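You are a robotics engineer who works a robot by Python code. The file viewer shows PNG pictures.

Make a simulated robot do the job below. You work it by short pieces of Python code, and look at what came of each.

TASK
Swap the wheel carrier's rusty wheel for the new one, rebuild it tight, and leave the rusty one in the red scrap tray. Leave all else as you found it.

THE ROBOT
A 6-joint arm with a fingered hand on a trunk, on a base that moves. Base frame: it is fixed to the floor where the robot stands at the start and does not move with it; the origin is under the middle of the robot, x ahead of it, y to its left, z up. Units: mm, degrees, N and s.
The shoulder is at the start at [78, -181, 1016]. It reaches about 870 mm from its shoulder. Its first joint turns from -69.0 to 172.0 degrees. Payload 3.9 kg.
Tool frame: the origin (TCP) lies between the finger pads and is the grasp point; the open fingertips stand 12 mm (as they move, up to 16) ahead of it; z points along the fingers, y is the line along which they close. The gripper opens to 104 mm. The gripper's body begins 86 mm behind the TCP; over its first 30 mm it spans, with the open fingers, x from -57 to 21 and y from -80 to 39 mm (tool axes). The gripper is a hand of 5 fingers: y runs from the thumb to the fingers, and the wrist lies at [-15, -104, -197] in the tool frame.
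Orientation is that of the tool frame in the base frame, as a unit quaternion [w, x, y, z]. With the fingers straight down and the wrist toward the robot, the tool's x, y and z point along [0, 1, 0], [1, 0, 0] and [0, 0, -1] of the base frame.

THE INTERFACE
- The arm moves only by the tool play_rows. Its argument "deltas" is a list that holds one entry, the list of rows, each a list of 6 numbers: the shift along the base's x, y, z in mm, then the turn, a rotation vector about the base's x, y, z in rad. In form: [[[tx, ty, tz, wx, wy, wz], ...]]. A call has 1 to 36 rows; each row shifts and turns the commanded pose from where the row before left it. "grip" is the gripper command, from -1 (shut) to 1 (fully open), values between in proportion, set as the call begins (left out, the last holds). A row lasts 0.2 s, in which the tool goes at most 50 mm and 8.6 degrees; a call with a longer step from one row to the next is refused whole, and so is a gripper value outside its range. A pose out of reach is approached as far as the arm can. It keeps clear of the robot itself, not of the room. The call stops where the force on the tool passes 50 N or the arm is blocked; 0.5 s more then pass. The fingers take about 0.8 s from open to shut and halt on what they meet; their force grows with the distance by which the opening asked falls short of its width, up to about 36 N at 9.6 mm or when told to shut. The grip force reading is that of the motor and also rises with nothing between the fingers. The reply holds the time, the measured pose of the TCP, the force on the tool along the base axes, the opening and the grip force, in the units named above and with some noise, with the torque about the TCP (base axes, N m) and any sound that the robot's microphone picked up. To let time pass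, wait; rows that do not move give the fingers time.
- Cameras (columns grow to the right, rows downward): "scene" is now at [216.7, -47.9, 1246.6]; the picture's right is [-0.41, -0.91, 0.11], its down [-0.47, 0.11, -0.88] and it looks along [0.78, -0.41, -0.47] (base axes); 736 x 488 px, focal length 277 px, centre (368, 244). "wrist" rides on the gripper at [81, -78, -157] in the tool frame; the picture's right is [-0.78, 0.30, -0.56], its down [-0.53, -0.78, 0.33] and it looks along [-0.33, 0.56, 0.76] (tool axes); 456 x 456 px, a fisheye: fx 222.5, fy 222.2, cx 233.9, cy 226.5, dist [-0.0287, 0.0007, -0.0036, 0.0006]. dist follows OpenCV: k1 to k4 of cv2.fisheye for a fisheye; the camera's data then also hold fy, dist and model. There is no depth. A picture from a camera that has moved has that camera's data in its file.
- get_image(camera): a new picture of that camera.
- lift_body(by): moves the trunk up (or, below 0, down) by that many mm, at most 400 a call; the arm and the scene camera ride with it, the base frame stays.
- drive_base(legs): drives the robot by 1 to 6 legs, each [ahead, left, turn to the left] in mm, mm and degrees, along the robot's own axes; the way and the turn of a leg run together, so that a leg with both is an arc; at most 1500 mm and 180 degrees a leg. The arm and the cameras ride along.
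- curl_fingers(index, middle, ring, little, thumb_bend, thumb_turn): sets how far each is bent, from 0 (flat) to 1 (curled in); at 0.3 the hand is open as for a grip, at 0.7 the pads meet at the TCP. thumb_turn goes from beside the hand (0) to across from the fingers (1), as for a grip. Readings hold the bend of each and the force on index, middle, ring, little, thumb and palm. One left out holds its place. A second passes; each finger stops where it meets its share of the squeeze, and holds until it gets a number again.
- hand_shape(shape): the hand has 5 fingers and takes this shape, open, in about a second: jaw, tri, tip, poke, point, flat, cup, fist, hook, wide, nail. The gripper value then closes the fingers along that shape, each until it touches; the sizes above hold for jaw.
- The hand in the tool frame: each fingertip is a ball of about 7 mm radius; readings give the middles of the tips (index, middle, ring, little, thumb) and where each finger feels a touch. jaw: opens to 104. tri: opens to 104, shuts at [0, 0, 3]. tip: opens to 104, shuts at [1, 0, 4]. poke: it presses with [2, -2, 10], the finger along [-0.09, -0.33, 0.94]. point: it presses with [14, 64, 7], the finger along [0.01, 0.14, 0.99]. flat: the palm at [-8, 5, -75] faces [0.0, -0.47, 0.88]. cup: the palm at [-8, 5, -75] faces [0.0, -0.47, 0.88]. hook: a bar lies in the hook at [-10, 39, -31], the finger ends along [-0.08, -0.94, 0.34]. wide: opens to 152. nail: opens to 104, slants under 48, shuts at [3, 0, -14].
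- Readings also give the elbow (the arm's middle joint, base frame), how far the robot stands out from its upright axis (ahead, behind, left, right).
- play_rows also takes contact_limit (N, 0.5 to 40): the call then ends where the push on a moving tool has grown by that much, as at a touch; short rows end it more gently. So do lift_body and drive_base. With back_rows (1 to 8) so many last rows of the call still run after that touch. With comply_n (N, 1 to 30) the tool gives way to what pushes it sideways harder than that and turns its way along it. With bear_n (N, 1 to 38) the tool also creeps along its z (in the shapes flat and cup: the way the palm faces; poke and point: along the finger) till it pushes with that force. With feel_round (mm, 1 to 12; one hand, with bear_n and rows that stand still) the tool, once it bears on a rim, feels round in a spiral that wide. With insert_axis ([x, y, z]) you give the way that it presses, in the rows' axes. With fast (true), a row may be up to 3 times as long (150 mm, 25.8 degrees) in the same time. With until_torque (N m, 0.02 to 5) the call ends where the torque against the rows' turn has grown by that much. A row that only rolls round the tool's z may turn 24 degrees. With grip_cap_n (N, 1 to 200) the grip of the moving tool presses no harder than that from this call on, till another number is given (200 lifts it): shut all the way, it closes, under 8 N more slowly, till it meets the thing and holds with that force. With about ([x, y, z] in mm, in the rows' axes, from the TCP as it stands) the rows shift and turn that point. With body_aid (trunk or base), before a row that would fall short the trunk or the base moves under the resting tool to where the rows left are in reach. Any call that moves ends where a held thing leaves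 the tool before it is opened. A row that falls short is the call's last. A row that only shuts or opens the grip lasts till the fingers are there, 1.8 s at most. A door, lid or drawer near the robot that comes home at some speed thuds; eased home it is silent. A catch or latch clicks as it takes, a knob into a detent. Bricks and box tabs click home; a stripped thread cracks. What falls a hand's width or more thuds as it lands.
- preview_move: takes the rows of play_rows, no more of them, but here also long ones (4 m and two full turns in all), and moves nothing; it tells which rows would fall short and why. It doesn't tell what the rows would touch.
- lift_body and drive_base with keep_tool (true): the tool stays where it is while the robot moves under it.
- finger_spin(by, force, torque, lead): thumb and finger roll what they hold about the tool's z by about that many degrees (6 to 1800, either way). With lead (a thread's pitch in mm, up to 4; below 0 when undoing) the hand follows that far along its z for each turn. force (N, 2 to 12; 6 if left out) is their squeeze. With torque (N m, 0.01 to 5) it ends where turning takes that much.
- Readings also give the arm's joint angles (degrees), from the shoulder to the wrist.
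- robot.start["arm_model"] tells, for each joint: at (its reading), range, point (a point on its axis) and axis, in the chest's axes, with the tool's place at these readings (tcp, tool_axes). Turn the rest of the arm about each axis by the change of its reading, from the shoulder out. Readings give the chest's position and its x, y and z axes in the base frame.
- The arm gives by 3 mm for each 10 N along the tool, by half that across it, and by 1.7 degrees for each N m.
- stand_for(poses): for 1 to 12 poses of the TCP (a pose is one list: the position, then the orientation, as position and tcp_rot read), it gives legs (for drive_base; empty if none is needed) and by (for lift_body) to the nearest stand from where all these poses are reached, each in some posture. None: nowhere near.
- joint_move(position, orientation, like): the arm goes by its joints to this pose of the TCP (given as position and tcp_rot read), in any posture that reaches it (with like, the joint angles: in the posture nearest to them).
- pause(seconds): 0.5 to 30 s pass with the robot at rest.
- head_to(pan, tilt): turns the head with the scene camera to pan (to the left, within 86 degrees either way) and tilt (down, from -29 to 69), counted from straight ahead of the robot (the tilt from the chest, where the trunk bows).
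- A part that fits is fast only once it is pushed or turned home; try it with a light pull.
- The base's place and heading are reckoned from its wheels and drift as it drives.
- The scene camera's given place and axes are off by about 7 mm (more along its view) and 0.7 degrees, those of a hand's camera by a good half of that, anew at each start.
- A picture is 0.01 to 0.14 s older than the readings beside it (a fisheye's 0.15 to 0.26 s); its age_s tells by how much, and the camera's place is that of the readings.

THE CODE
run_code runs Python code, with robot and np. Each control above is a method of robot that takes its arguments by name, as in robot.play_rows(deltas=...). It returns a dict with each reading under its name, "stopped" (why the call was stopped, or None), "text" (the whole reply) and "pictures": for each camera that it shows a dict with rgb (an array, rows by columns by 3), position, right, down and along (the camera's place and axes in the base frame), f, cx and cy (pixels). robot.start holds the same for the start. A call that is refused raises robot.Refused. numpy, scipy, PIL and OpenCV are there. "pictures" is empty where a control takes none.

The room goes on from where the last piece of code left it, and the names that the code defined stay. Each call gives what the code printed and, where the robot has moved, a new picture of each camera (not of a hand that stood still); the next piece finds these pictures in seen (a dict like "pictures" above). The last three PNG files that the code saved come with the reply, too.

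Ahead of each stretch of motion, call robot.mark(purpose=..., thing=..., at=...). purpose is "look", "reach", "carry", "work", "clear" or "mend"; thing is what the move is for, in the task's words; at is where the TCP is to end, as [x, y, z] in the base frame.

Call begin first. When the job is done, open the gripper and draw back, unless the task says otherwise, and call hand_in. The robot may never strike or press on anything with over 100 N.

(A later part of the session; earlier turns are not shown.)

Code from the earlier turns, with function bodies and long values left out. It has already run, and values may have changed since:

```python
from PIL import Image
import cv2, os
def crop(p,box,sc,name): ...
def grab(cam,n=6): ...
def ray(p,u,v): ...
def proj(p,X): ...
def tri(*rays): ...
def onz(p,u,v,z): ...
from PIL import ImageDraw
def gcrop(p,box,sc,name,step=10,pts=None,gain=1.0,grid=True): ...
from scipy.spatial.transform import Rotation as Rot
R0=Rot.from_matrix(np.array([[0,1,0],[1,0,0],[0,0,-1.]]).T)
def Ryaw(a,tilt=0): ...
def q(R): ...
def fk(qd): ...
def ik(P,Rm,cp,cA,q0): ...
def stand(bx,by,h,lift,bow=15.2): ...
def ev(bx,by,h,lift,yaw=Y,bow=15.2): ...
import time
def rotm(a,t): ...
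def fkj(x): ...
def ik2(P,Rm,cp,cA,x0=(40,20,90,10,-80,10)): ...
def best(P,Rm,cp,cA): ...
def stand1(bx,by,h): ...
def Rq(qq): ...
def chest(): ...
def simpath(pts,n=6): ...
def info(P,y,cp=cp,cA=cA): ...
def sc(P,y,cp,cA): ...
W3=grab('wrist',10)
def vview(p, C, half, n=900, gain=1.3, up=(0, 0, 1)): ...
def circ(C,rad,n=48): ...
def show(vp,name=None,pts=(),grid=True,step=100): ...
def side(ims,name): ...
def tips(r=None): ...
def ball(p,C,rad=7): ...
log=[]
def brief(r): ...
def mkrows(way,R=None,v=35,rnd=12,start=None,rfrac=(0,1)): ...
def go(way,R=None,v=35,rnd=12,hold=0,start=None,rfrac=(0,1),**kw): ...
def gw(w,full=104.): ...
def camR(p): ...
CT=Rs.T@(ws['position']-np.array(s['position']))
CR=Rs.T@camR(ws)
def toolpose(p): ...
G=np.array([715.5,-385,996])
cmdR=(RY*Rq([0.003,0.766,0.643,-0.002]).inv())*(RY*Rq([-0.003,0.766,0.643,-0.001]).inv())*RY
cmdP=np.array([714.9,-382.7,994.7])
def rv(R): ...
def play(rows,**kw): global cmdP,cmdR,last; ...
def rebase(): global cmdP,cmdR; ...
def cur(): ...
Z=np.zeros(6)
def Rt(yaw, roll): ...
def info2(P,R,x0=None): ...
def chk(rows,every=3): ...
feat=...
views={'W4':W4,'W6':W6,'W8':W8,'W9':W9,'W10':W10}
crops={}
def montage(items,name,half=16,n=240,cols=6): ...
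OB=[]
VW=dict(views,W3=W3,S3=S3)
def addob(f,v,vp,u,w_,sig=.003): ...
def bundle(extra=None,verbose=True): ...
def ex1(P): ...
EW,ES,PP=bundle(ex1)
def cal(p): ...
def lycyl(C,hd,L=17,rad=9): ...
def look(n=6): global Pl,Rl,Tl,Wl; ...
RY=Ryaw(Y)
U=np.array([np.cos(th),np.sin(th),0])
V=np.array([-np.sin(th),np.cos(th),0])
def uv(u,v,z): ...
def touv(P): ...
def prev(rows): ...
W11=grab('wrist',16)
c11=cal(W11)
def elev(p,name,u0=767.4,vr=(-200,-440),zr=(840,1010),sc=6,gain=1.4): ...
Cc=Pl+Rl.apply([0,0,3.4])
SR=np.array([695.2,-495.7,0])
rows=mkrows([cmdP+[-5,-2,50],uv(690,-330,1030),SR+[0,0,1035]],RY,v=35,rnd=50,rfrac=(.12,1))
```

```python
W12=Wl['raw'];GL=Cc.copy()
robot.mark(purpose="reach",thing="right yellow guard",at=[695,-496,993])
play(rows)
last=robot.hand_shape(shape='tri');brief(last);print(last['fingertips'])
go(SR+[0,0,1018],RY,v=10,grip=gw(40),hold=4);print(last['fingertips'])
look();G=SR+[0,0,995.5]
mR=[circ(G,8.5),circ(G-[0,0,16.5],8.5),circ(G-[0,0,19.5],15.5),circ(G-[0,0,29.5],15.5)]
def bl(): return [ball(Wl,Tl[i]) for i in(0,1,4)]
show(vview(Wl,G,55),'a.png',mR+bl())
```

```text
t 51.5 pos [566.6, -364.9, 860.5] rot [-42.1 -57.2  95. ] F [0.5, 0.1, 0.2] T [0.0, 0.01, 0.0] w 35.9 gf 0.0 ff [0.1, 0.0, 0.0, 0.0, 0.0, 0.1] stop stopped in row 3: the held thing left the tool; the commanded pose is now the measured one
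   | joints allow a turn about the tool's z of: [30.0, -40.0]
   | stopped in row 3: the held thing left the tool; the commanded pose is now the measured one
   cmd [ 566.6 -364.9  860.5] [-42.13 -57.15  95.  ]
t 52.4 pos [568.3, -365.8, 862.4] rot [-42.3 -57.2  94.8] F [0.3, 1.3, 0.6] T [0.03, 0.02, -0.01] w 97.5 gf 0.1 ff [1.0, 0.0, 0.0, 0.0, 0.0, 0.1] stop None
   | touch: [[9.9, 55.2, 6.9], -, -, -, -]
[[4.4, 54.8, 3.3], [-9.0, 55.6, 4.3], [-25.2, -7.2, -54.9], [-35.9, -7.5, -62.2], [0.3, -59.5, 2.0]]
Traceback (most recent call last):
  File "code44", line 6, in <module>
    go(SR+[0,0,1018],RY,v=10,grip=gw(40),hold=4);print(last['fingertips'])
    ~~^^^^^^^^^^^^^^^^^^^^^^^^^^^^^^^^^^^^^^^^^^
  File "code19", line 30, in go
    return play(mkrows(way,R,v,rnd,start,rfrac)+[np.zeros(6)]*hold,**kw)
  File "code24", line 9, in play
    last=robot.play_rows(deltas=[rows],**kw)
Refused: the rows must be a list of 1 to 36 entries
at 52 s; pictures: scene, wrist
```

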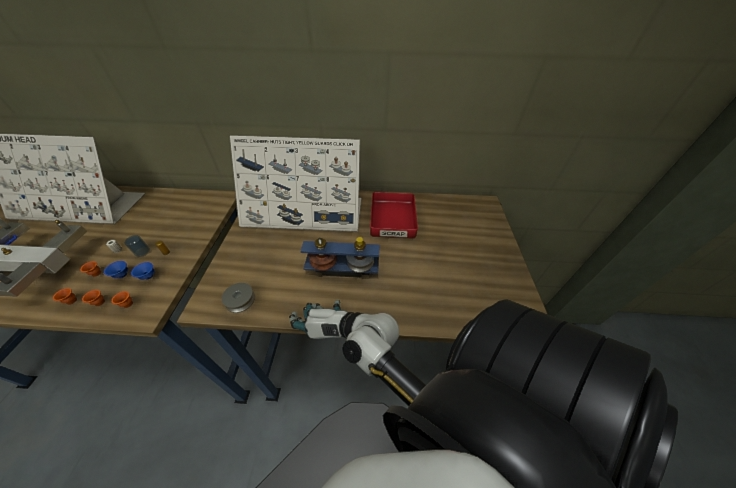

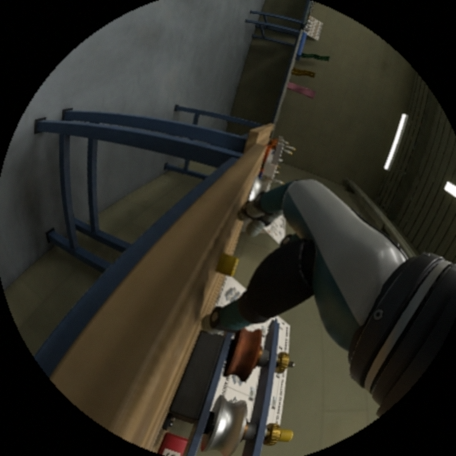

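```python
class Halt(Exception): pass
def play(rows,may=False,**kw):
    global last,cmdP,cmdR
    rows=[[float(v) for v in x] for x in rows]
    last=robot.play_rows(deltas=[rows],**kw)
    for x in rows: cmdP=cmdP+np.array(x[:3]);cmdR=Rot.from_rotvec(x[3:])*cmdR
    brief(last)
    if last['stopped'] or any(k in kw for k in('bear_n','comply_n')): rebase()
    log.append(dict({k:v for k,v in last.items() if k!='pictures'},cmdP=cmdP.copy(),cmdR=cmdR))
    print('   cmd',cmdP.round(1),rv(cmdR))
    if last['stopped'] and not may: raise Halt(last['stopped'])
    return last
def brief(r):
    print('t',r['time'],'pos',r['position'],'rot',rv(Rq(r['tcp_rot'])).round(1),'F',r['contact_force'],'T',r['torque'],'w',r['grip_width'],'gf',r['grasp_force'],'ff',r['finger forces'])
    known=('time','position','tcp_rot','contact_force','torque:','grip_width','grasp_force','shape','bend','finger forces','fingertips','joint angles','elbow','trunk travel','robot x','stands out','chest','head pan','joints allow')
    for l in r['text'].split('\n'):
        if not l.startswith(known): print('   |',l)
def bl(): return [ball(Wl,Tl[i]) for i in((0,1,4) if last['shape'] in('tri','jaw') else (0,4))]
rows=mkrows([cmdP+[-5,-2,55],uv(690,-330,1035),SR+[0,0,1045],SR+[0,0,1020]],RY,v=35,rnd=40,rfrac=(.12,.9));chk(rows,0)
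play(rows+[Z]*2,grip=gw(44));print(last['fingertips'])
look();G=SR+[0,0,995.5]
mR=[circ(G,8.5),circ(G-[0,0,16.5],8.5),circ(G-[0,0,19.5],15.5),circ(G-[0,0,29.5],15.5)]
show(vview(Wl,G,55),'a.png',mR+bl())
```

```text
rows 33 margin 14 sv 77 end [ 11.  28. 113.   1. -99.  49.]
t 56.6 pos [574.2, -381.1, 939.7] rot [-34.4 -46.2  75. ] F [-0.2, 0.7, -0.3] T [-0.03, 0.0, -0.03] w 42.4 gf 0.0 ff [0.1, 0.0, 0.0, 0.1, 0.0, 0.1]
   | out of reach, approached as far as the arm can: row 12 (row 12: the arm would meet the robot's body; short by 11.0 mm and 5.0 degrees)
   cmd [ 695.2 -495.7 1020. ] [ 0.   0.  -9.5]
[[9.0, 28.7, 4.5], [-8.3, 28.9, 4.5], [-25.2, -7.2, -54.9], [-36.2, -8.4, -61.2], [0.2, -29.5, 3.1]]
   campose [ 573.6 -379.9  941.9] [-34.29 -46.25  74.92]
at 57 s; pictures: scene, wrist, a.png
```

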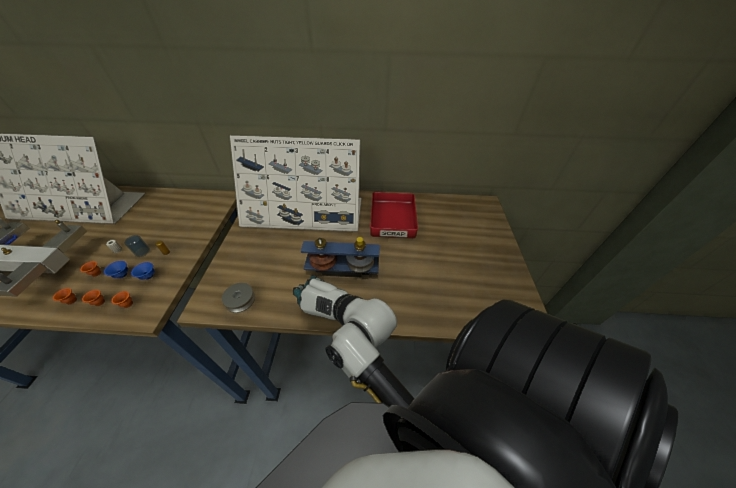

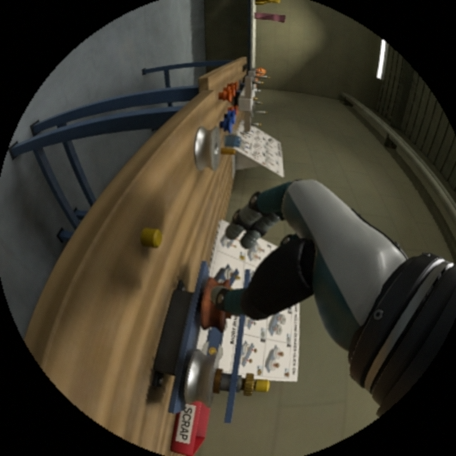

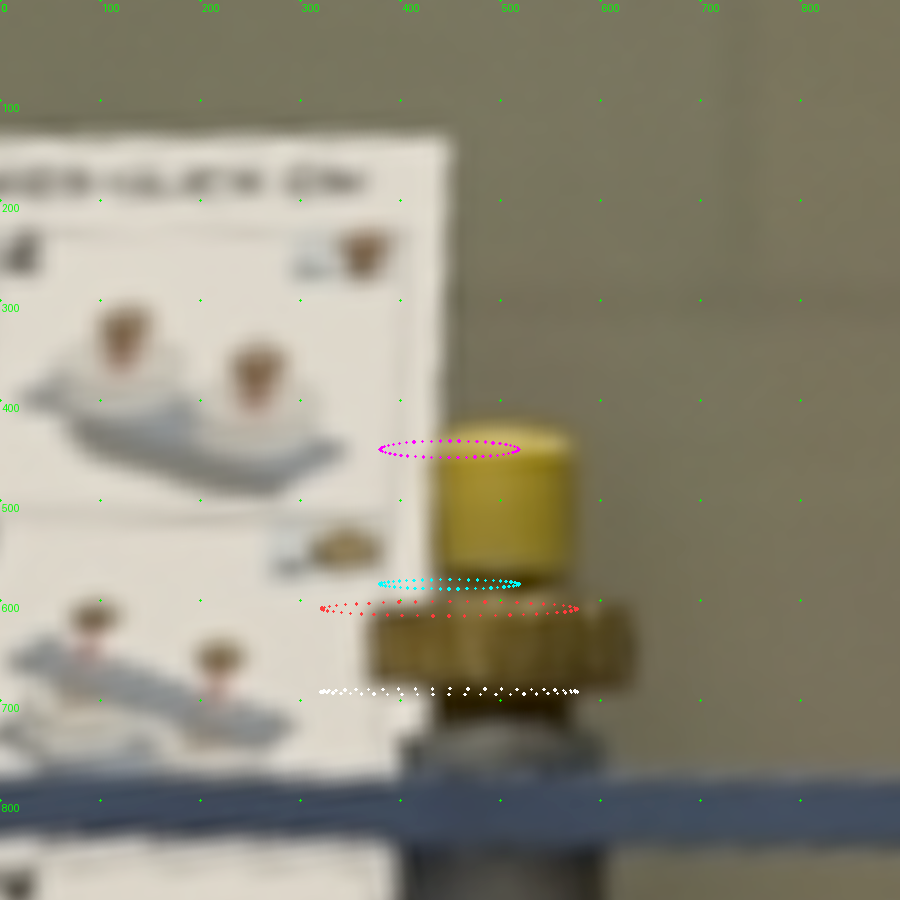

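```python
last=robot.pause(seconds=0.5);brief(last);rebase()
look(12);W13=Wl['raw'];elev(Wl,'a.png');print(touv(Wl['position']))
for via in([uv(690,-300,1010)],[uv(720,-290,1030)],[uv(700,-330,1030)]):
    rows=mkrows(via+[SR+[0,0,1045],SR+[0,0,1020]],RY,v=35,rnd=40,rfrac=(.12,.9));chk(rows,0);print(prev(rows).split('\n')[0][:150])
```

```text
t 57.1 pos [574.1, -381.1, 939.6] rot [-34.5 -46.3  74.9] F [0.5, 0.1, -0.8] T [-0.02, 0.01, 0.01] w 42.4 gf 0.1 ff [0.1, 0.0, 0.0, 0.0, 0.1, 0.0]
   | mean force: [-0.18, 0.05, 0.1]
   campose [ 573.4 -380.   941.9] [-34.44 -46.3   74.93]
[ 462.3 -383.3  958.7]
rows 27 margin 15 sv 77 end [ 11.  28. 113.   1. -99.  49.]
every row is in reach
rows 27 margin 15 sv 78 end [ 11.  28. 113.   1. -99.  49.]
every row is in reach
rows 27 margin 15 sv 77 end [ 11.  28. 113.   1. -99.  49.]
every row is in reach
at 57 s; pictures: scene, wrist, a.png
```

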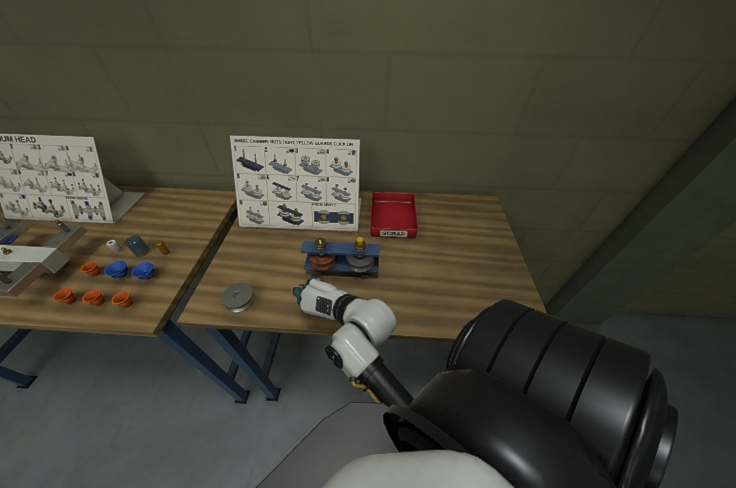

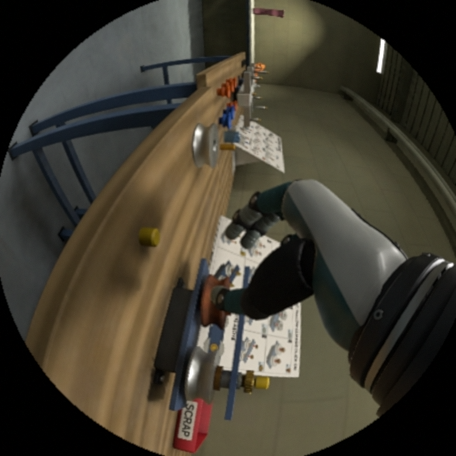

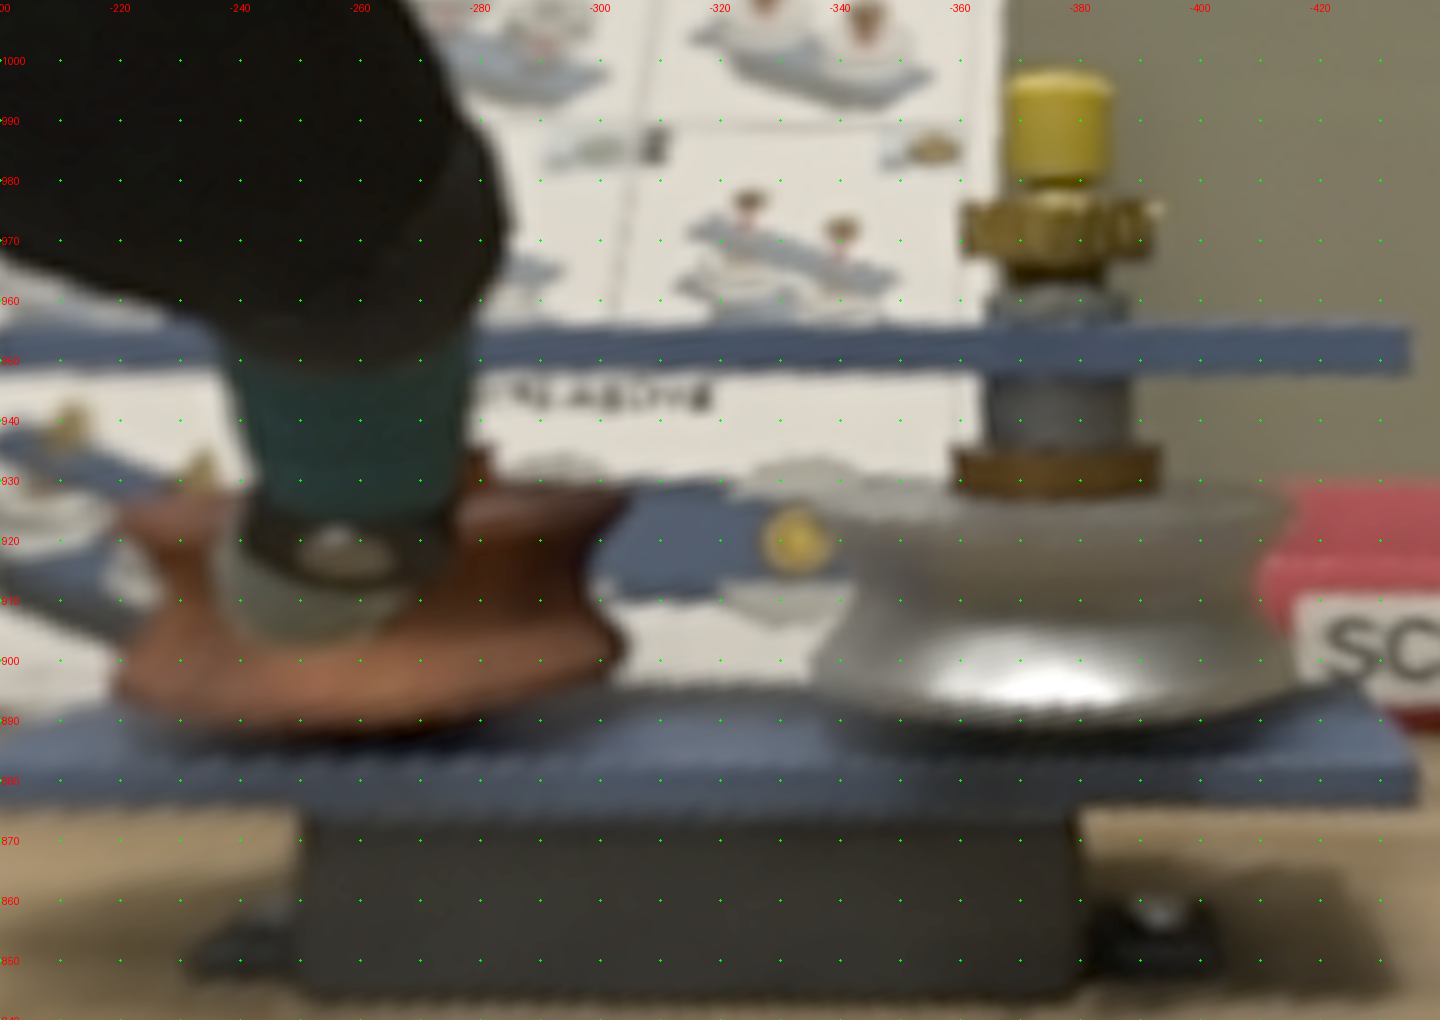

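```python
_play=play
def play(rows,may=False,**kw):
    if sum(np.linalg.norm(x[:3])+200*np.linalg.norm(x[3:]) for x in rows)>45:
        t=prev(rows).split('\n')[0]
        if not t.startswith('every'): raise Halt(t)
    r=_play(rows,may,**kw)
    if 'out of reach' in r['text']: rebase();raise Halt('short')
    return r
go([uv(690,-305,1020),SR+[0,0,1045],SR+[0,0,1020]],RY,v=35,rnd=40,rfrac=(.12,.9),hold=3);print(last['fingertips'])
look();G=SR+[0,0,997]
mR=[circ(G,8.5),circ(G-[0,0,17],8.5),circ(G-[0,0,20.5],16),circ(G-[0,0,30.5],16)]
show(vview(Wl,G,55),'a.png',mR+bl())
```

```text
t 63.5 pos [695.0, -495.5, 1018.6] rot [ 0.  -0.2 -9.2] F [0.5, 0.6, 0.4] T [-0.04, -0.03, 0.01] w 42.4 gf 0.2 ff [0.1, 0.1, 0.0, 0.1, 0.1, 0.0]
   | mean force: [0.11, 0.31, 0.14]
   cmd [ 695.2 -495.7 1020. ] [-0.  -0.  -9.5]
[[9.0, 28.7, 4.5], [-8.3, 28.9, 4.5], [-25.2, -7.2, -54.9], [-36.2, -8.4, -61.2], [0.2, -29.5, 3.1]]
   campose [ 697.9 -496.8 1019.6] [-0.03 -0.12 -9.24]
at 64 s; pictures: scene, wrist, a.png
```

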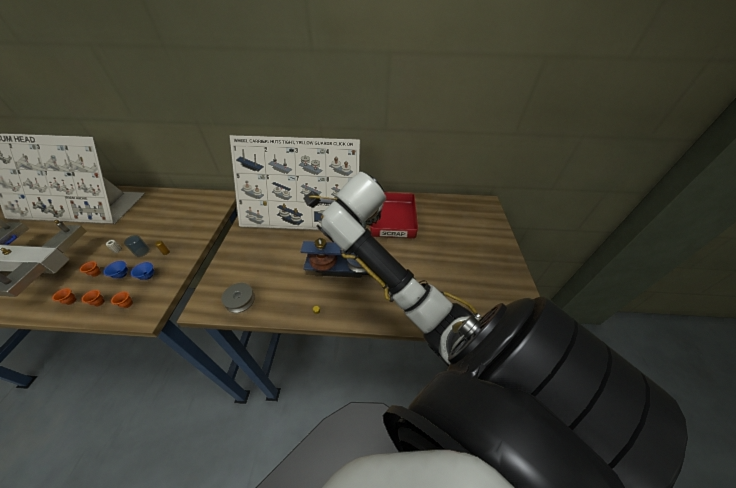

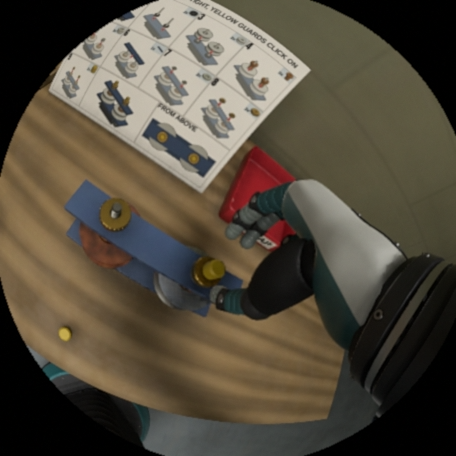

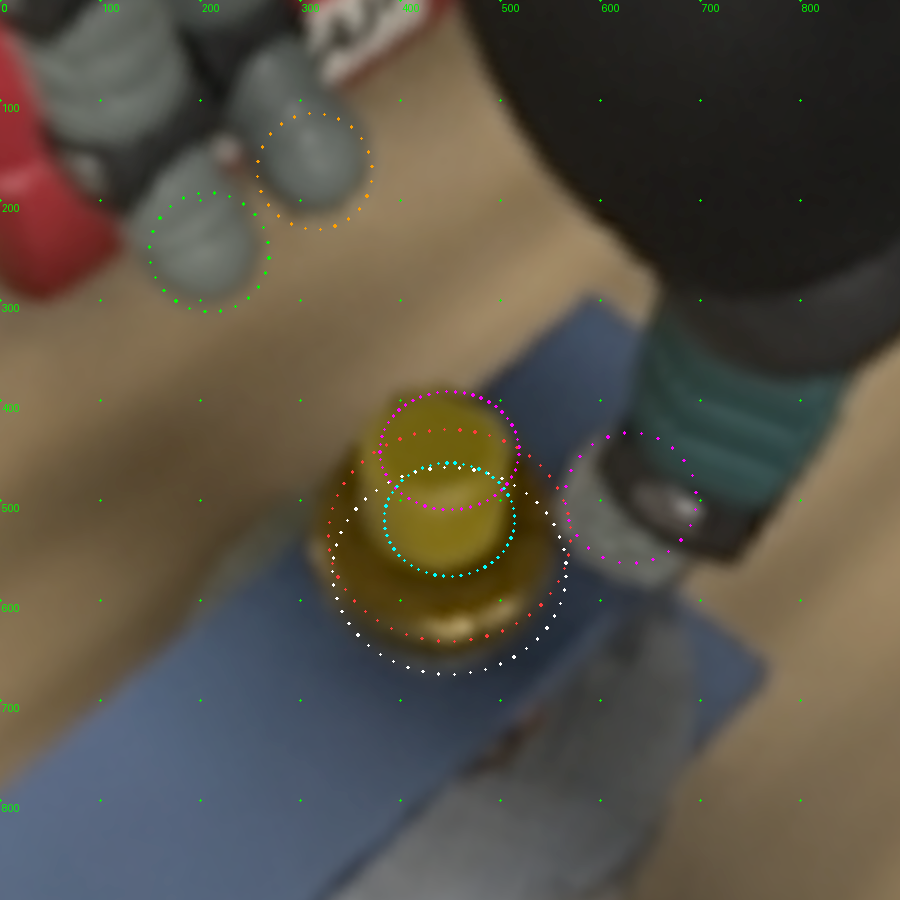

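```python
W14=Wl['raw']
def attach(w,pos,R):
    o=dict(w);o['position']=np.array(pos,float)+R.apply(CT);o['right'],o['down'],o['along']=(R.as_matrix()@CR).T;return o
def findlog(t): return min(log,key=lambda l:abs(l['time']-t))
rd={'W4':([711.9,-381.3,1065.2],Rq([-0.003,0.766,0.643,-0.001])),'W3':toolpose(W3),'W13':([574.1,-381.1,939.6],Rot.from_rotvec([-34.5,-46.3,74.9],degrees=True)*R0)}
for k,t in dict(W6=22.2,W8=28.7,W9=31.8,W10=35.5,W11=46.3,W14=63.5).items():
    l=findlog(t);rd[k]=(l['position'],Rq(l['tcp_rot']))
RAW=dict(views,W3=W3,W11=W11,W13=W13,W14=W14)
VW.update(RAW)
feat['studL']=[713.3,-385.9,991.5];feat['capR']=[695.2,-495.7,997];feat['capL']=[713.3,-385.9,997]
for k in('topBL','topFL','topFR','topBR'):feat[k]=list(PP[k]-[0,0,1.5])
feat['gL']=list(GL+[0,0,9.5])
it=[(f+'@'+v,cal(RAW[v]),feat[f]) for f,v in[('studL','W9'),('studL','W11'),('studL','W14'),('capR','W11'),('capR','W13'),('capR','W14'),('topBL','W14'),('topFL','W14'),('topFR','W14'),('topBR','W14'),('topFR','W13'),('sheetBR','W14'),('gL','W13'),('gL','W14'),('new','W13')]]
montage(it,'a.png',cols=5)
```

```text
at 64 s; pictures: a.png
```

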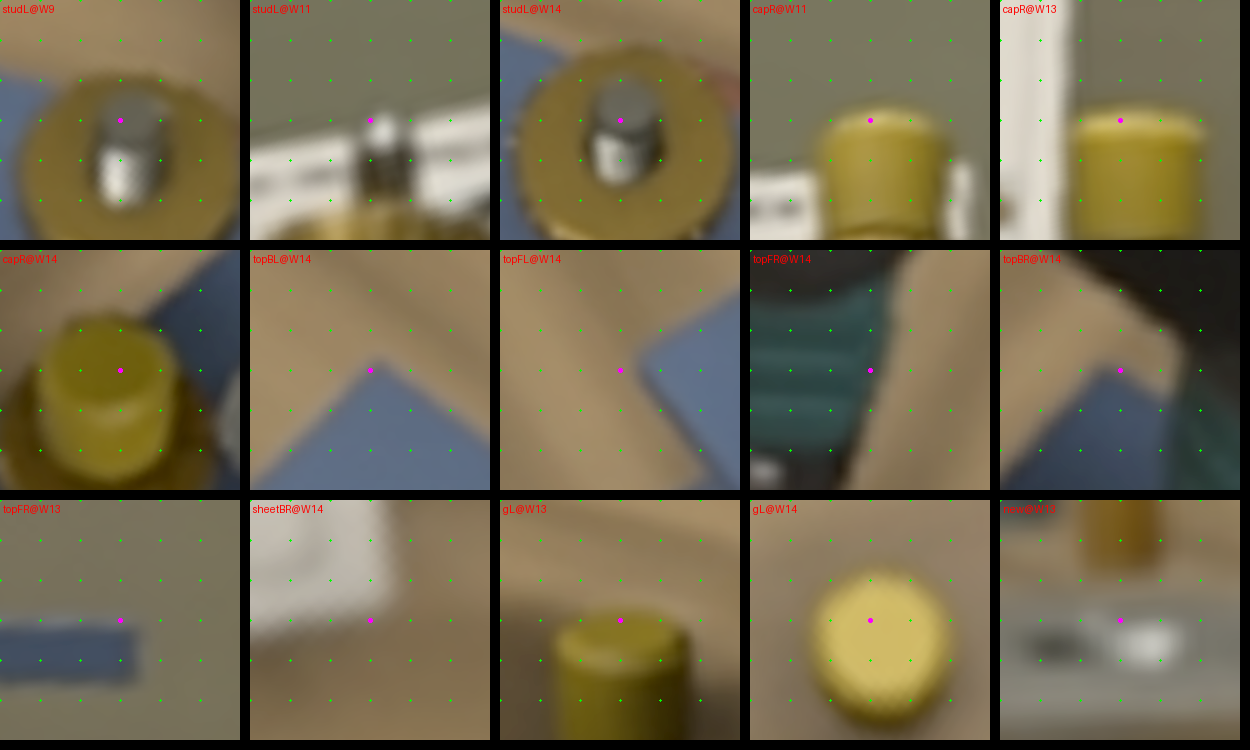

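```python
mk2={'studL@W9':(131,114),'studL@W11':(135,119),'studL@W14':(127,103),'capR@W11':(133,122),'capR@W13':(137,114),'capR@W14':(108,114),
'topBL@W14':(127,105),'topFL@W14':(137,105),'topBR@W14':(106,110),'topFR@W13':(137,125),'sheetBR@W14':(148,112),'gL@W13':(123,131),'gL@W14':(130,137)}
for k,(u,w_) in mk2.items():
    f,v=k.split('@');o,d=ray(crops[k],u,w_);OB.append((f,v,camR(cal(RAW[v])).T@d,.003 if f.startswith(('top','sheet')) else .002))
def ex2(P): return np.r_[ex1(P),(P['studL']-P['capL'])[:2]/.3,(P['gL'][2]-868)/1.]
print('campose');VW.update(RAW);bundle(ex2)
print('reading')
for k,(pos,R) in rd.items():VW[k]=attach(RAW[k],pos,R)
EW2,ES2,PP2=bundle(ex2)
```

```text
campose
cost 23.1 n 54 ew [ 1.17  2.39 -1.61 -0.08 -0.02 -0.07] [0.91 0.85 1.45 0.15 0.12 0.17] tool axes [-1.6 -2.4 -1.1] es [ 2.35 -1.16  0.28 -0.1   0.45 -0.19]
capL [ 713.4 -386.8  996.5] [0.5 0.5 1.4]
capR [ 695.7 -496.1  996.6] [0.4 0.5 1.4]
gL [ 570.2 -364.4  866.6] [0.9 0.9 0.8]
new [ 626.1 -147.4  879.9] [1.2 2.1 3. ]
sheetBR [ 870.1 -501.1  856.3] [2.1 1.2 3.3]
studL [ 713.6 -387.   991.7] [0.5 0.5 1.4]
topBL [ 742.5 -335.6  957.7] [0.7 0.7 1.4]
topBR [ 706.8 -553.4  957.7] [0.7 0.8 1.4]
topFL [ 702.1 -329.5  957.7] [0.7 0.6 1.4]
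topFR [ 667.  -547.4  957.6] [0.7 0.8 1.4]
reading
cost 18.7 n 54 ew [ 1.54  0.26  1.34 -0.43 -0.04  0.31] [0.92 0.83 1.45 0.15 0.12 0.17] tool axes [-1.8  1.   0.3] es [ 1.58 -1.06  1.85 -0.17  0.52  0.09]
capL [ 714.9 -387.1  994.5] [0.5 0.5 1.4]
capR [ 696.3 -496.   994.6] [0.4 0.5 1.4]
gL [ 571.8 -363.5  865.3] [0.9 0.8 0.9]
new [ 629.2 -146.2  876.4] [1.2 2.1 3.1]
sheetBR [ 870.9 -502.4  853.7] [2.  1.2 3.3]
studL [ 715.  -387.2  990. ] [0.5 0.5 1.4]
topBL [ 744.5 -336.1  955.5] [0.7 0.7 1.5]
topBR [ 707.1 -553.6  955.4] [0.7 0.8 1.5]
topFL [ 704.1 -329.7  955.5] [0.7 0.6 1.5]
topFR [ 667.3 -547.3  955.4] [0.7 0.8 1.5]
at 64 s; pictures: none, as the robot has not moved
```

```python
EW,ES,PP=EW2,ES2,PP2
SL=np.array([714.8,-387.1,0]);SR=np.array([696.3,-496.0,0])
def look(n=6):
    global Wl,Pl,Rl,Tl
    w=grab('wrist',n);Pl,Rl=np.array(last['position'],float),Rq(last['tcp_rot']);Wl=cal(attach(w,Pl,Rl));Wl['raw']=w;Wl['pose']=(Pl,Rl)
    Tl=Pl+Rl.apply(np.array(last['fingertips']));return Wl
go(SR-1.2*U-0.3*V+[0,0,990.5],RY,v=10,hold=2,contact_limit=4,grip=gw(36))
look();G=SR+[0,0,995.5]
mR=[circ(G,8.5),circ(G-[0,0,17],8.5),circ(G-[0,0,20.5],16),circ(G-[0,0,30.5],16)]
show(vview(Wl,G,45),'a.png',mR+bl());print('in tool',Rl.inv().apply(G-Pl).round(1))
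```

```text
t 65.4 pos [696.0, -495.0, 991.8] rot [ 0.  -0.2 -9.2] F [-0.3, 0.1, 1.0] T [-0.04, 0.0, 0.0] w 36.5 gf 0.0 ff [0.1, 0.0, 0.1, 0.1, 0.0, 0.0]
   | mean force: [-0.37, 0.12, -0.34]
   cmd [ 695.1 -496.1  990.5] [ 0.   0.  -9.5]
in tool [-0.9  0.5 -3.7]
at 65 s; pictures: scene, wrist, a.png
```

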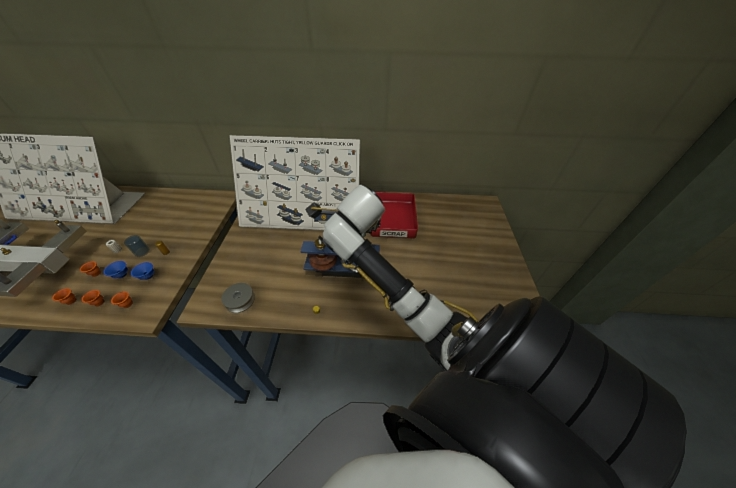

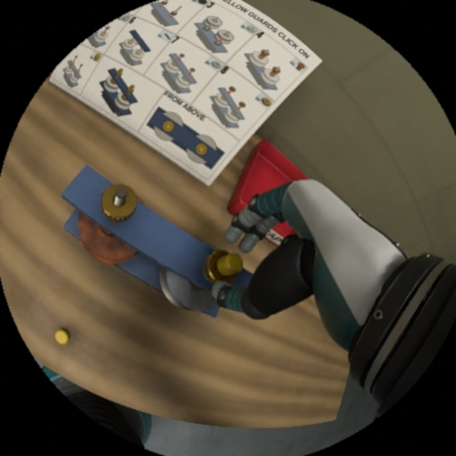

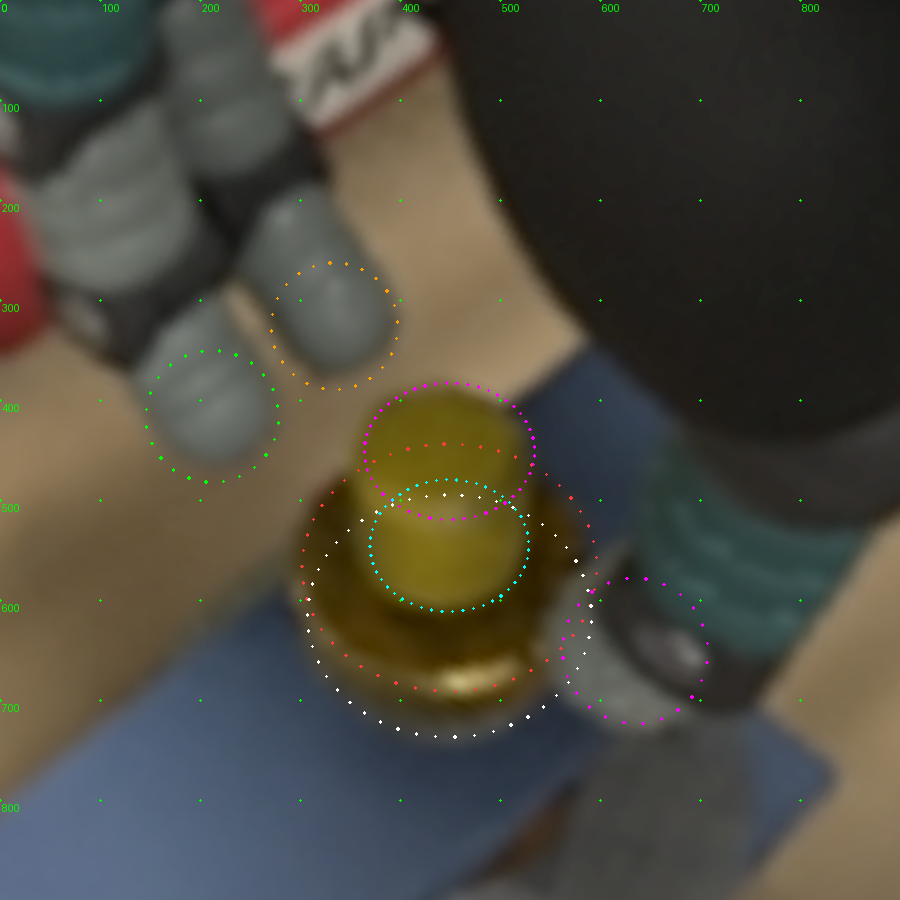

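```python
play([Z]*3,grip=-1,grip_cap_n=10);print(last['fingertips'])
look(4);show(vview(Wl,G,45),'a.png',mR+bl())
```

```text
t 67.7 pos [696.5, -494.9, 992.0] rot [ 0.  -0.2 -9.2] F [2.1, 0.3, 0.6] T [0.0, -0.02, -0.01] w 9.7 gf 6.8 ff [3.2, 5.0, 0.0, 0.1, 6.1, 0.0]
   | mean force: [0.62, -0.03, 0.19]
   | touch: [[6.7, 6.5, 4.3], [-6.9, 6.8, 4.2], -, -, [-1.7, -9.1, 3.2]]
   cmd [ 695.1 -496.1  990.5] [ 0.   0.  -9.5]
[[9.4, 10.7, 4.2], [-7.2, 10.4, 4.6], [-25.1, -6.6, -63.6], [-36.8, -7.5, -68.3], [0.7, -13.9, 2.7]]
at 68 s; pictures: scene, wrist, a.png
```

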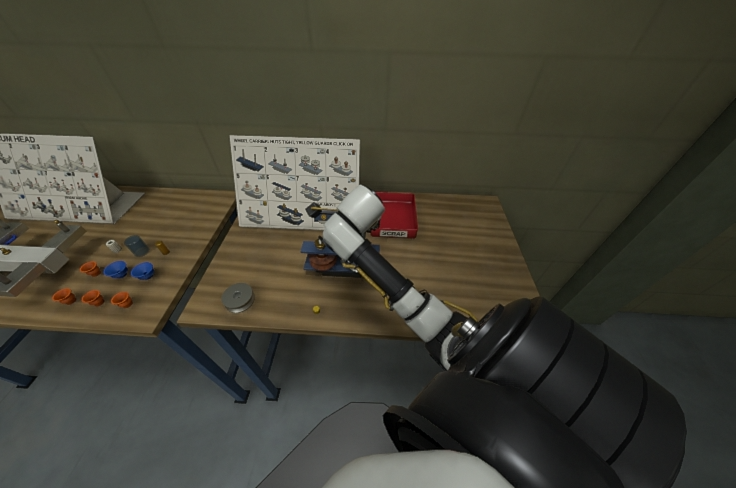

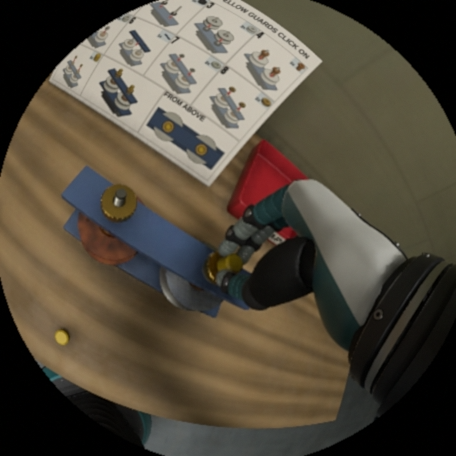

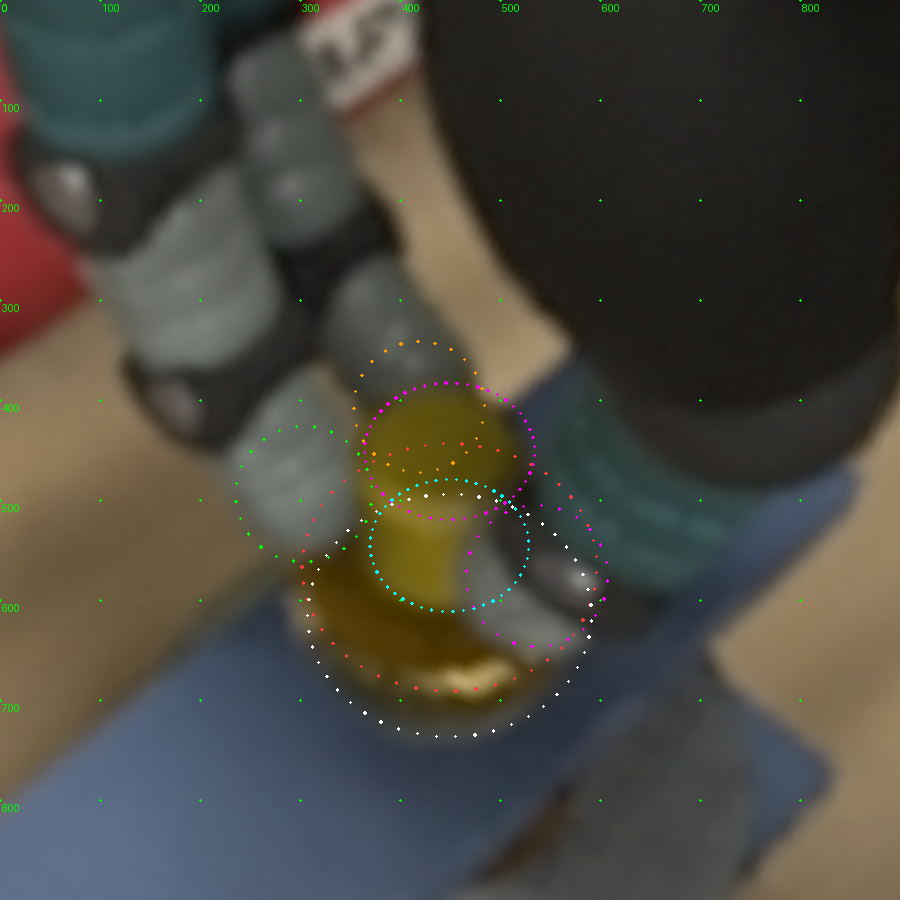

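```python
def touches(r=None):
    r=r or last;return r.get('touch')
print(touches())
robot.mark(purpose="work",thing="right yellow guard",at=[696,-495,1012])
play([[0,0,1.2,0,0,0]]*5+[Z]);print(last['fingertips'])
look(4);show(vview(Wl,G,45),'a.png',mR+bl())
```

```text
[[6.7, 6.5, 4.3], [-6.9, 6.8, 4.2], None, None, [-1.7, -9.1, 3.2]]
t 69.3 pos [696.4, -495.7, 996.4] rot [ 0.  -0.2 -9.2] F [2.5, 1.7, -1.1] T [0.02, 0.0, 0.02] w 8.2 gf 9.8 ff [4.5, 5.8, 0.1, 0.1, 8.2, 0.0]
   | touch: [[3.9, 7.1, 3.5], [-6.8, 5.9, 4.0], -, -, [0.0, -9.4, 3.6]]
   | heard: pop
   cmd [ 695.1 -496.1  996.5] [ 0.   0.  -9.5]
[[9.4, 10.7, 4.2], [-8.2, 11.3, 3.6], [-24.6, -3.4, -65.9], [-36.4, -6.6, -70.9], [0.7, -13.9, 2.7]]
at 69 s; pictures: scene, wrist, a.png
```

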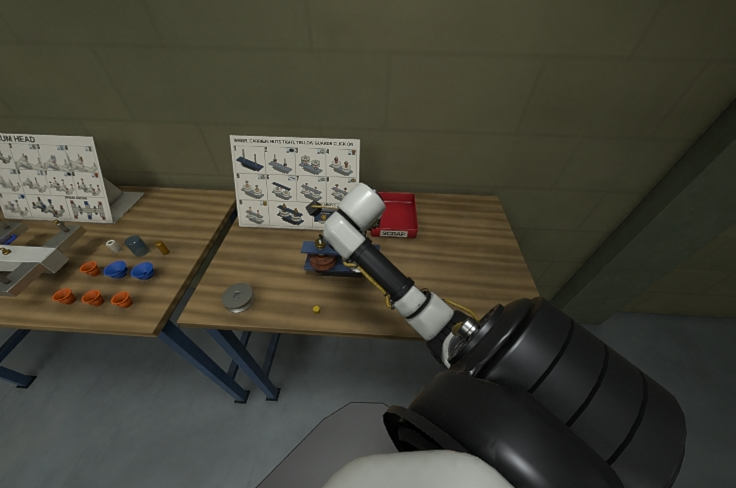

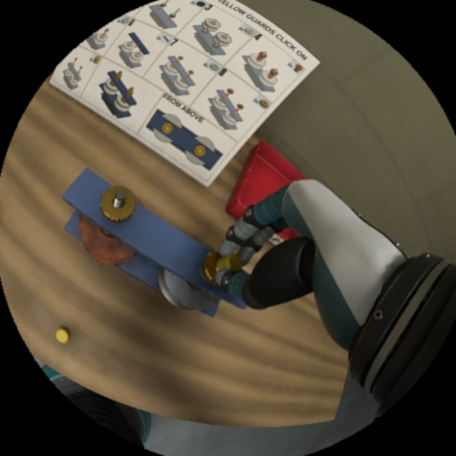

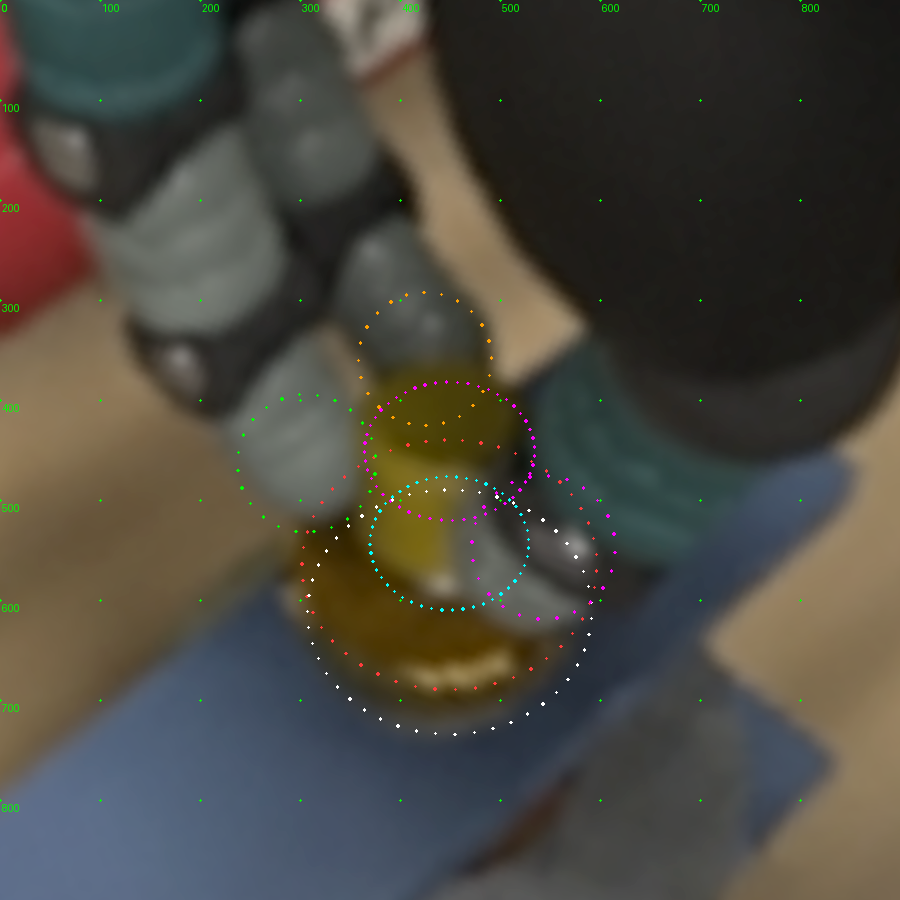

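```python
spot={'gR':uv(810,-505,0),'nL':uv(650,-350,0),'nR':uv(650,-480,0),'wR':uv(745,-505,0),'wL':uv(665,-205,0),'sp':uv(700,-135,0),'bu':uv(780,-135,0)}
for k,P in spot.items():
    print(k,info2(P+[0,0,862],RY)[:3],prev([np.r_[P+[0,0,1030]-cmdP,0,0,0],[0,0,-170,0,0,0]]).split('\n')[0][:100])
def mark(purpose,thing,P): robot.mark(purpose=purpose,thing=thing,at=[round(float(x)) for x in P])
P=spot['gR'];mark('carry','right yellow guard',P+[0,0,864])
go([cmdP+[0,0,35],P+[0,0,1025],P+[0,0,875]],RY,v=40,rnd=20)
play([[0,0,-2,0,0,0]]*9,contact_limit=1.5,may=True);print(last['fingertips'])
look(4);show(vview(Wl,Pl,45),'a.png',bl())
```

```text
gR (array([-14.,  45.,  95.,  11., -59.,  63.]), 49, 93) would fall short: row 1, 2 (row 1: the arm can't take that pose from this posture; short by 50.0 mm 
nL (array([ -8.,   2., 109., -26., -76.,  49.]), 25, 122) every row is in reach
nR (array([-31.,  30., 120.,  -9., -70.,  69.]), 24, 82) would fall short: row 1, 2 (row 1: the arm can't take that pose from this posture; short by 60.0 mm 
wR (array([-25.,  45., 107.,   5., -62.,  73.]), 37, 78) would fall short: row 1, 2 (row 1: the arm can't take that pose from this posture; short by 60.0 mm 
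wL (array([ 12., -12.,  84., -40., -72.,  52.]), 11, 129) would fall short: row 1, 2 (row 1: the arm would meet the robot's body; short by 27.0 mm and 0.0 deg
sp (array([ 26., -12.,  63., -41., -68.,  59.]), 11, 110) would fall short: row 2 (row 2: the arm would meet the robot's body; short by 147.0 mm and 0.0 degre
bu (array([ 38.,  -4.,  45., -35., -61.,  60.]), 19, 79) every row is in reach
Traceback (most recent call last):
  File "code53", line 7, in <module>
    go([cmdP+[0,0,35],P+[0,0,1025],P+[0,0,875]],RY,v=40,rnd=20)
    ~~^^^^^^^^^^^^^^^^^^^^^^^^^^^^^^^^^^^^^^^^^^^^^^^^^^^^^^^^^
  File "code19", line 30, in go
    return play(mkrows(way,R,v,rnd,start,rfrac)+[np.zeros(6)]*hold,**kw)
  File "code47", line 6, in play
    if not t.startswith('every'): raise Halt(t)
                                  ^^^^^^^^^^^^^
Halt: would fall short: row 6 (row 6: the arm can't take that pose from this posture; short by 38.0 mm and 0.0 degrees; another posture of the arm reaches the last pose; with body_aid the robot looks for a place from which the rows are in reach)
at 69 s; pictures: scene, wrist
```

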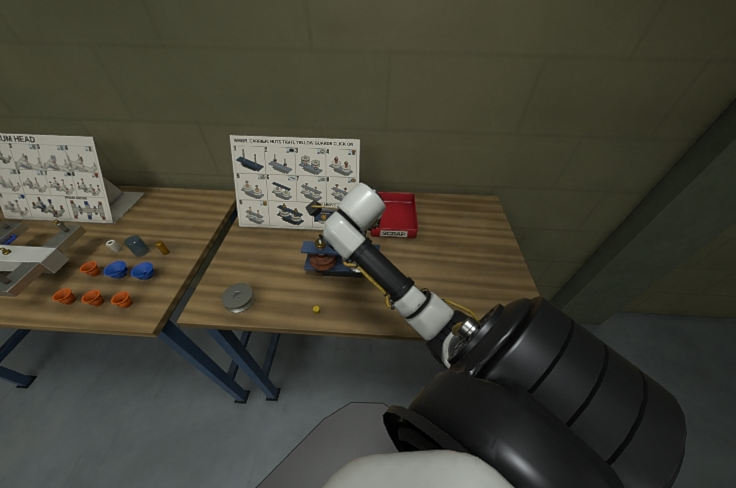

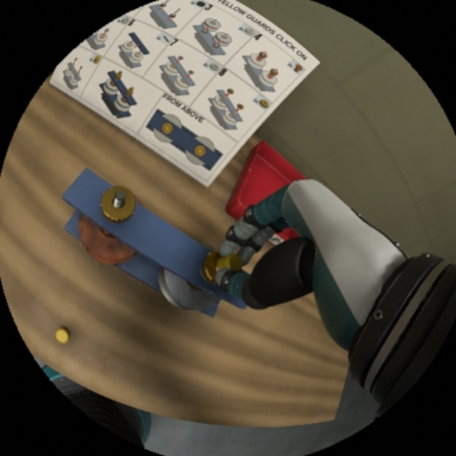

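```python
def okpath(way):
    P,R=cur();rows=[]
    for Q,Rb in way:
        rows.append(np.r_[Q-P,(Rb*R.inv()).as_rotvec()]);P,R=Q,Rb
    t=prev(rows).split('\n')[0]
    return 'ok ' if t.startswith('every') else ('BOD' if 'body' in t.split(';')[0] else ' - ')
t0=time.time()
vs_=list(range(-100,-551,-50))
for yaw in(-9.5,20):
  for z in(862,1015):
    print('yaw',yaw,'z',z,vs_)
    for u in(610,650,690,760,830):
        print(u,[okpath([(uv(740,-330,(z+1000)/2),Ryaw(yaw)),(uv(u,v,z),Ryaw(yaw))]) for v in vs_])
print(time.time()-t0)
```

```text
yaw -9.5 z 862 [-100, -150, -200, -250, -300, -350, -400, -450, -500, -550]
610 ['BOD', 'BOD', 'BOD', 'BOD', 'BOD', 'BOD', 'ok ', 'ok ', 'ok ', 'ok ']
650 ['BOD', 'BOD', 'BOD', 'BOD', 'BOD', 'ok ', 'ok ', 'ok ', 'ok ', 'ok ']
690 ['BOD', 'BOD', 'ok ', 'ok ', 'ok ', 'ok ', 'ok ', 'ok ', 'ok ', 'ok ']
760 ['ok ', 'ok ', 'ok ', 'ok ', 'ok ', 'ok ', 'ok ', 'ok ', 'ok ', 'ok ']
830 [' - ', 'ok ', 'ok ', 'ok ', 'ok ', 'ok ', 'ok ', 'ok ', 'ok ', 'ok ']
yaw -9.5 z 1015 [-100, -150, -200, -250, -300, -350, -400, -450, -500, -550]
610 ['BOD', 'BOD', 'BOD', 'BOD', 'BOD', 'BOD', 'ok ', ' - ', ' - ', ' - ']
650 ['BOD', 'BOD', 'BOD', 'BOD', 'ok ', 'ok ', 'ok ', 'ok ', ' - ', ' - ']
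690 ['BOD', 'BOD', 'ok ', 'ok ', 'ok ', 'ok ', 'ok ', ' - ', ' - ', ' - ']
760 ['ok ', 'ok ', 'ok ', 'ok ', 'ok ', 'ok ', 'ok ', 'ok ', ' - ', ' - ']
830 ['ok ', 'ok ', 'ok ', 'ok ', 'ok ', 'ok ', 'ok ', 'ok ', ' - ', ' - ']
yaw 20 z 862 [-100, -150, -200, -250, -300, -350, -400, -450, -500, -550]
610 ['BOD', 'BOD', 'BOD', 'BOD', 'BOD', 'ok ', 'ok ', 'ok ', 'ok ', ' - ']
650 ['BOD', 'BOD', 'ok ', 'BOD', 'ok ', 'ok ', 'ok ', 'ok ', 'ok ', ' - ']
690 ['ok ', 'ok ', 'ok ', 'ok ', 'ok ', 'ok ', 'ok ', 'ok ', 'ok ', ' - ']
760 ['ok ', 'ok ', 'ok ', 'ok ', 'ok ', 'ok ', 'ok ', 'ok ', 'ok ', 'ok ']
830 ['ok ', 'ok ', 'ok ', 'ok ', 'ok ', 'ok ', 'ok ', 'ok ', 'ok ', 'ok ']
yaw 20 z 1015 [-100, -150, -200, -250, -300, -350, -400, -450, -500, -550]
610 ['BOD', 'BOD', 'BOD', 'BOD', 'ok ', 'ok ', ' - ', ' - ', ' - ', ' - ']
650 ['BOD', 'BOD', 'BOD', 'ok ', 'ok ', 'ok ', ' - ', ' - ', ' - ', ' - ']
690 ['ok ', 'ok ', 'ok ', 'ok ', 'ok ', 'ok ', ' - ', ' - ', ' - ', ' - ']
760 ['ok ', 'ok ', 'ok ', 'ok ', 'ok ', 'ok ', 'ok ', ' - ', ' - ', ' - ']
830 ['ok ', 'ok ', 'ok ', 'ok ', 'ok ', 'ok ', 'ok ', ' - ', ' - ', ' - ']
68.2148027420044
at 69 s; pictures: scene, wrist
```

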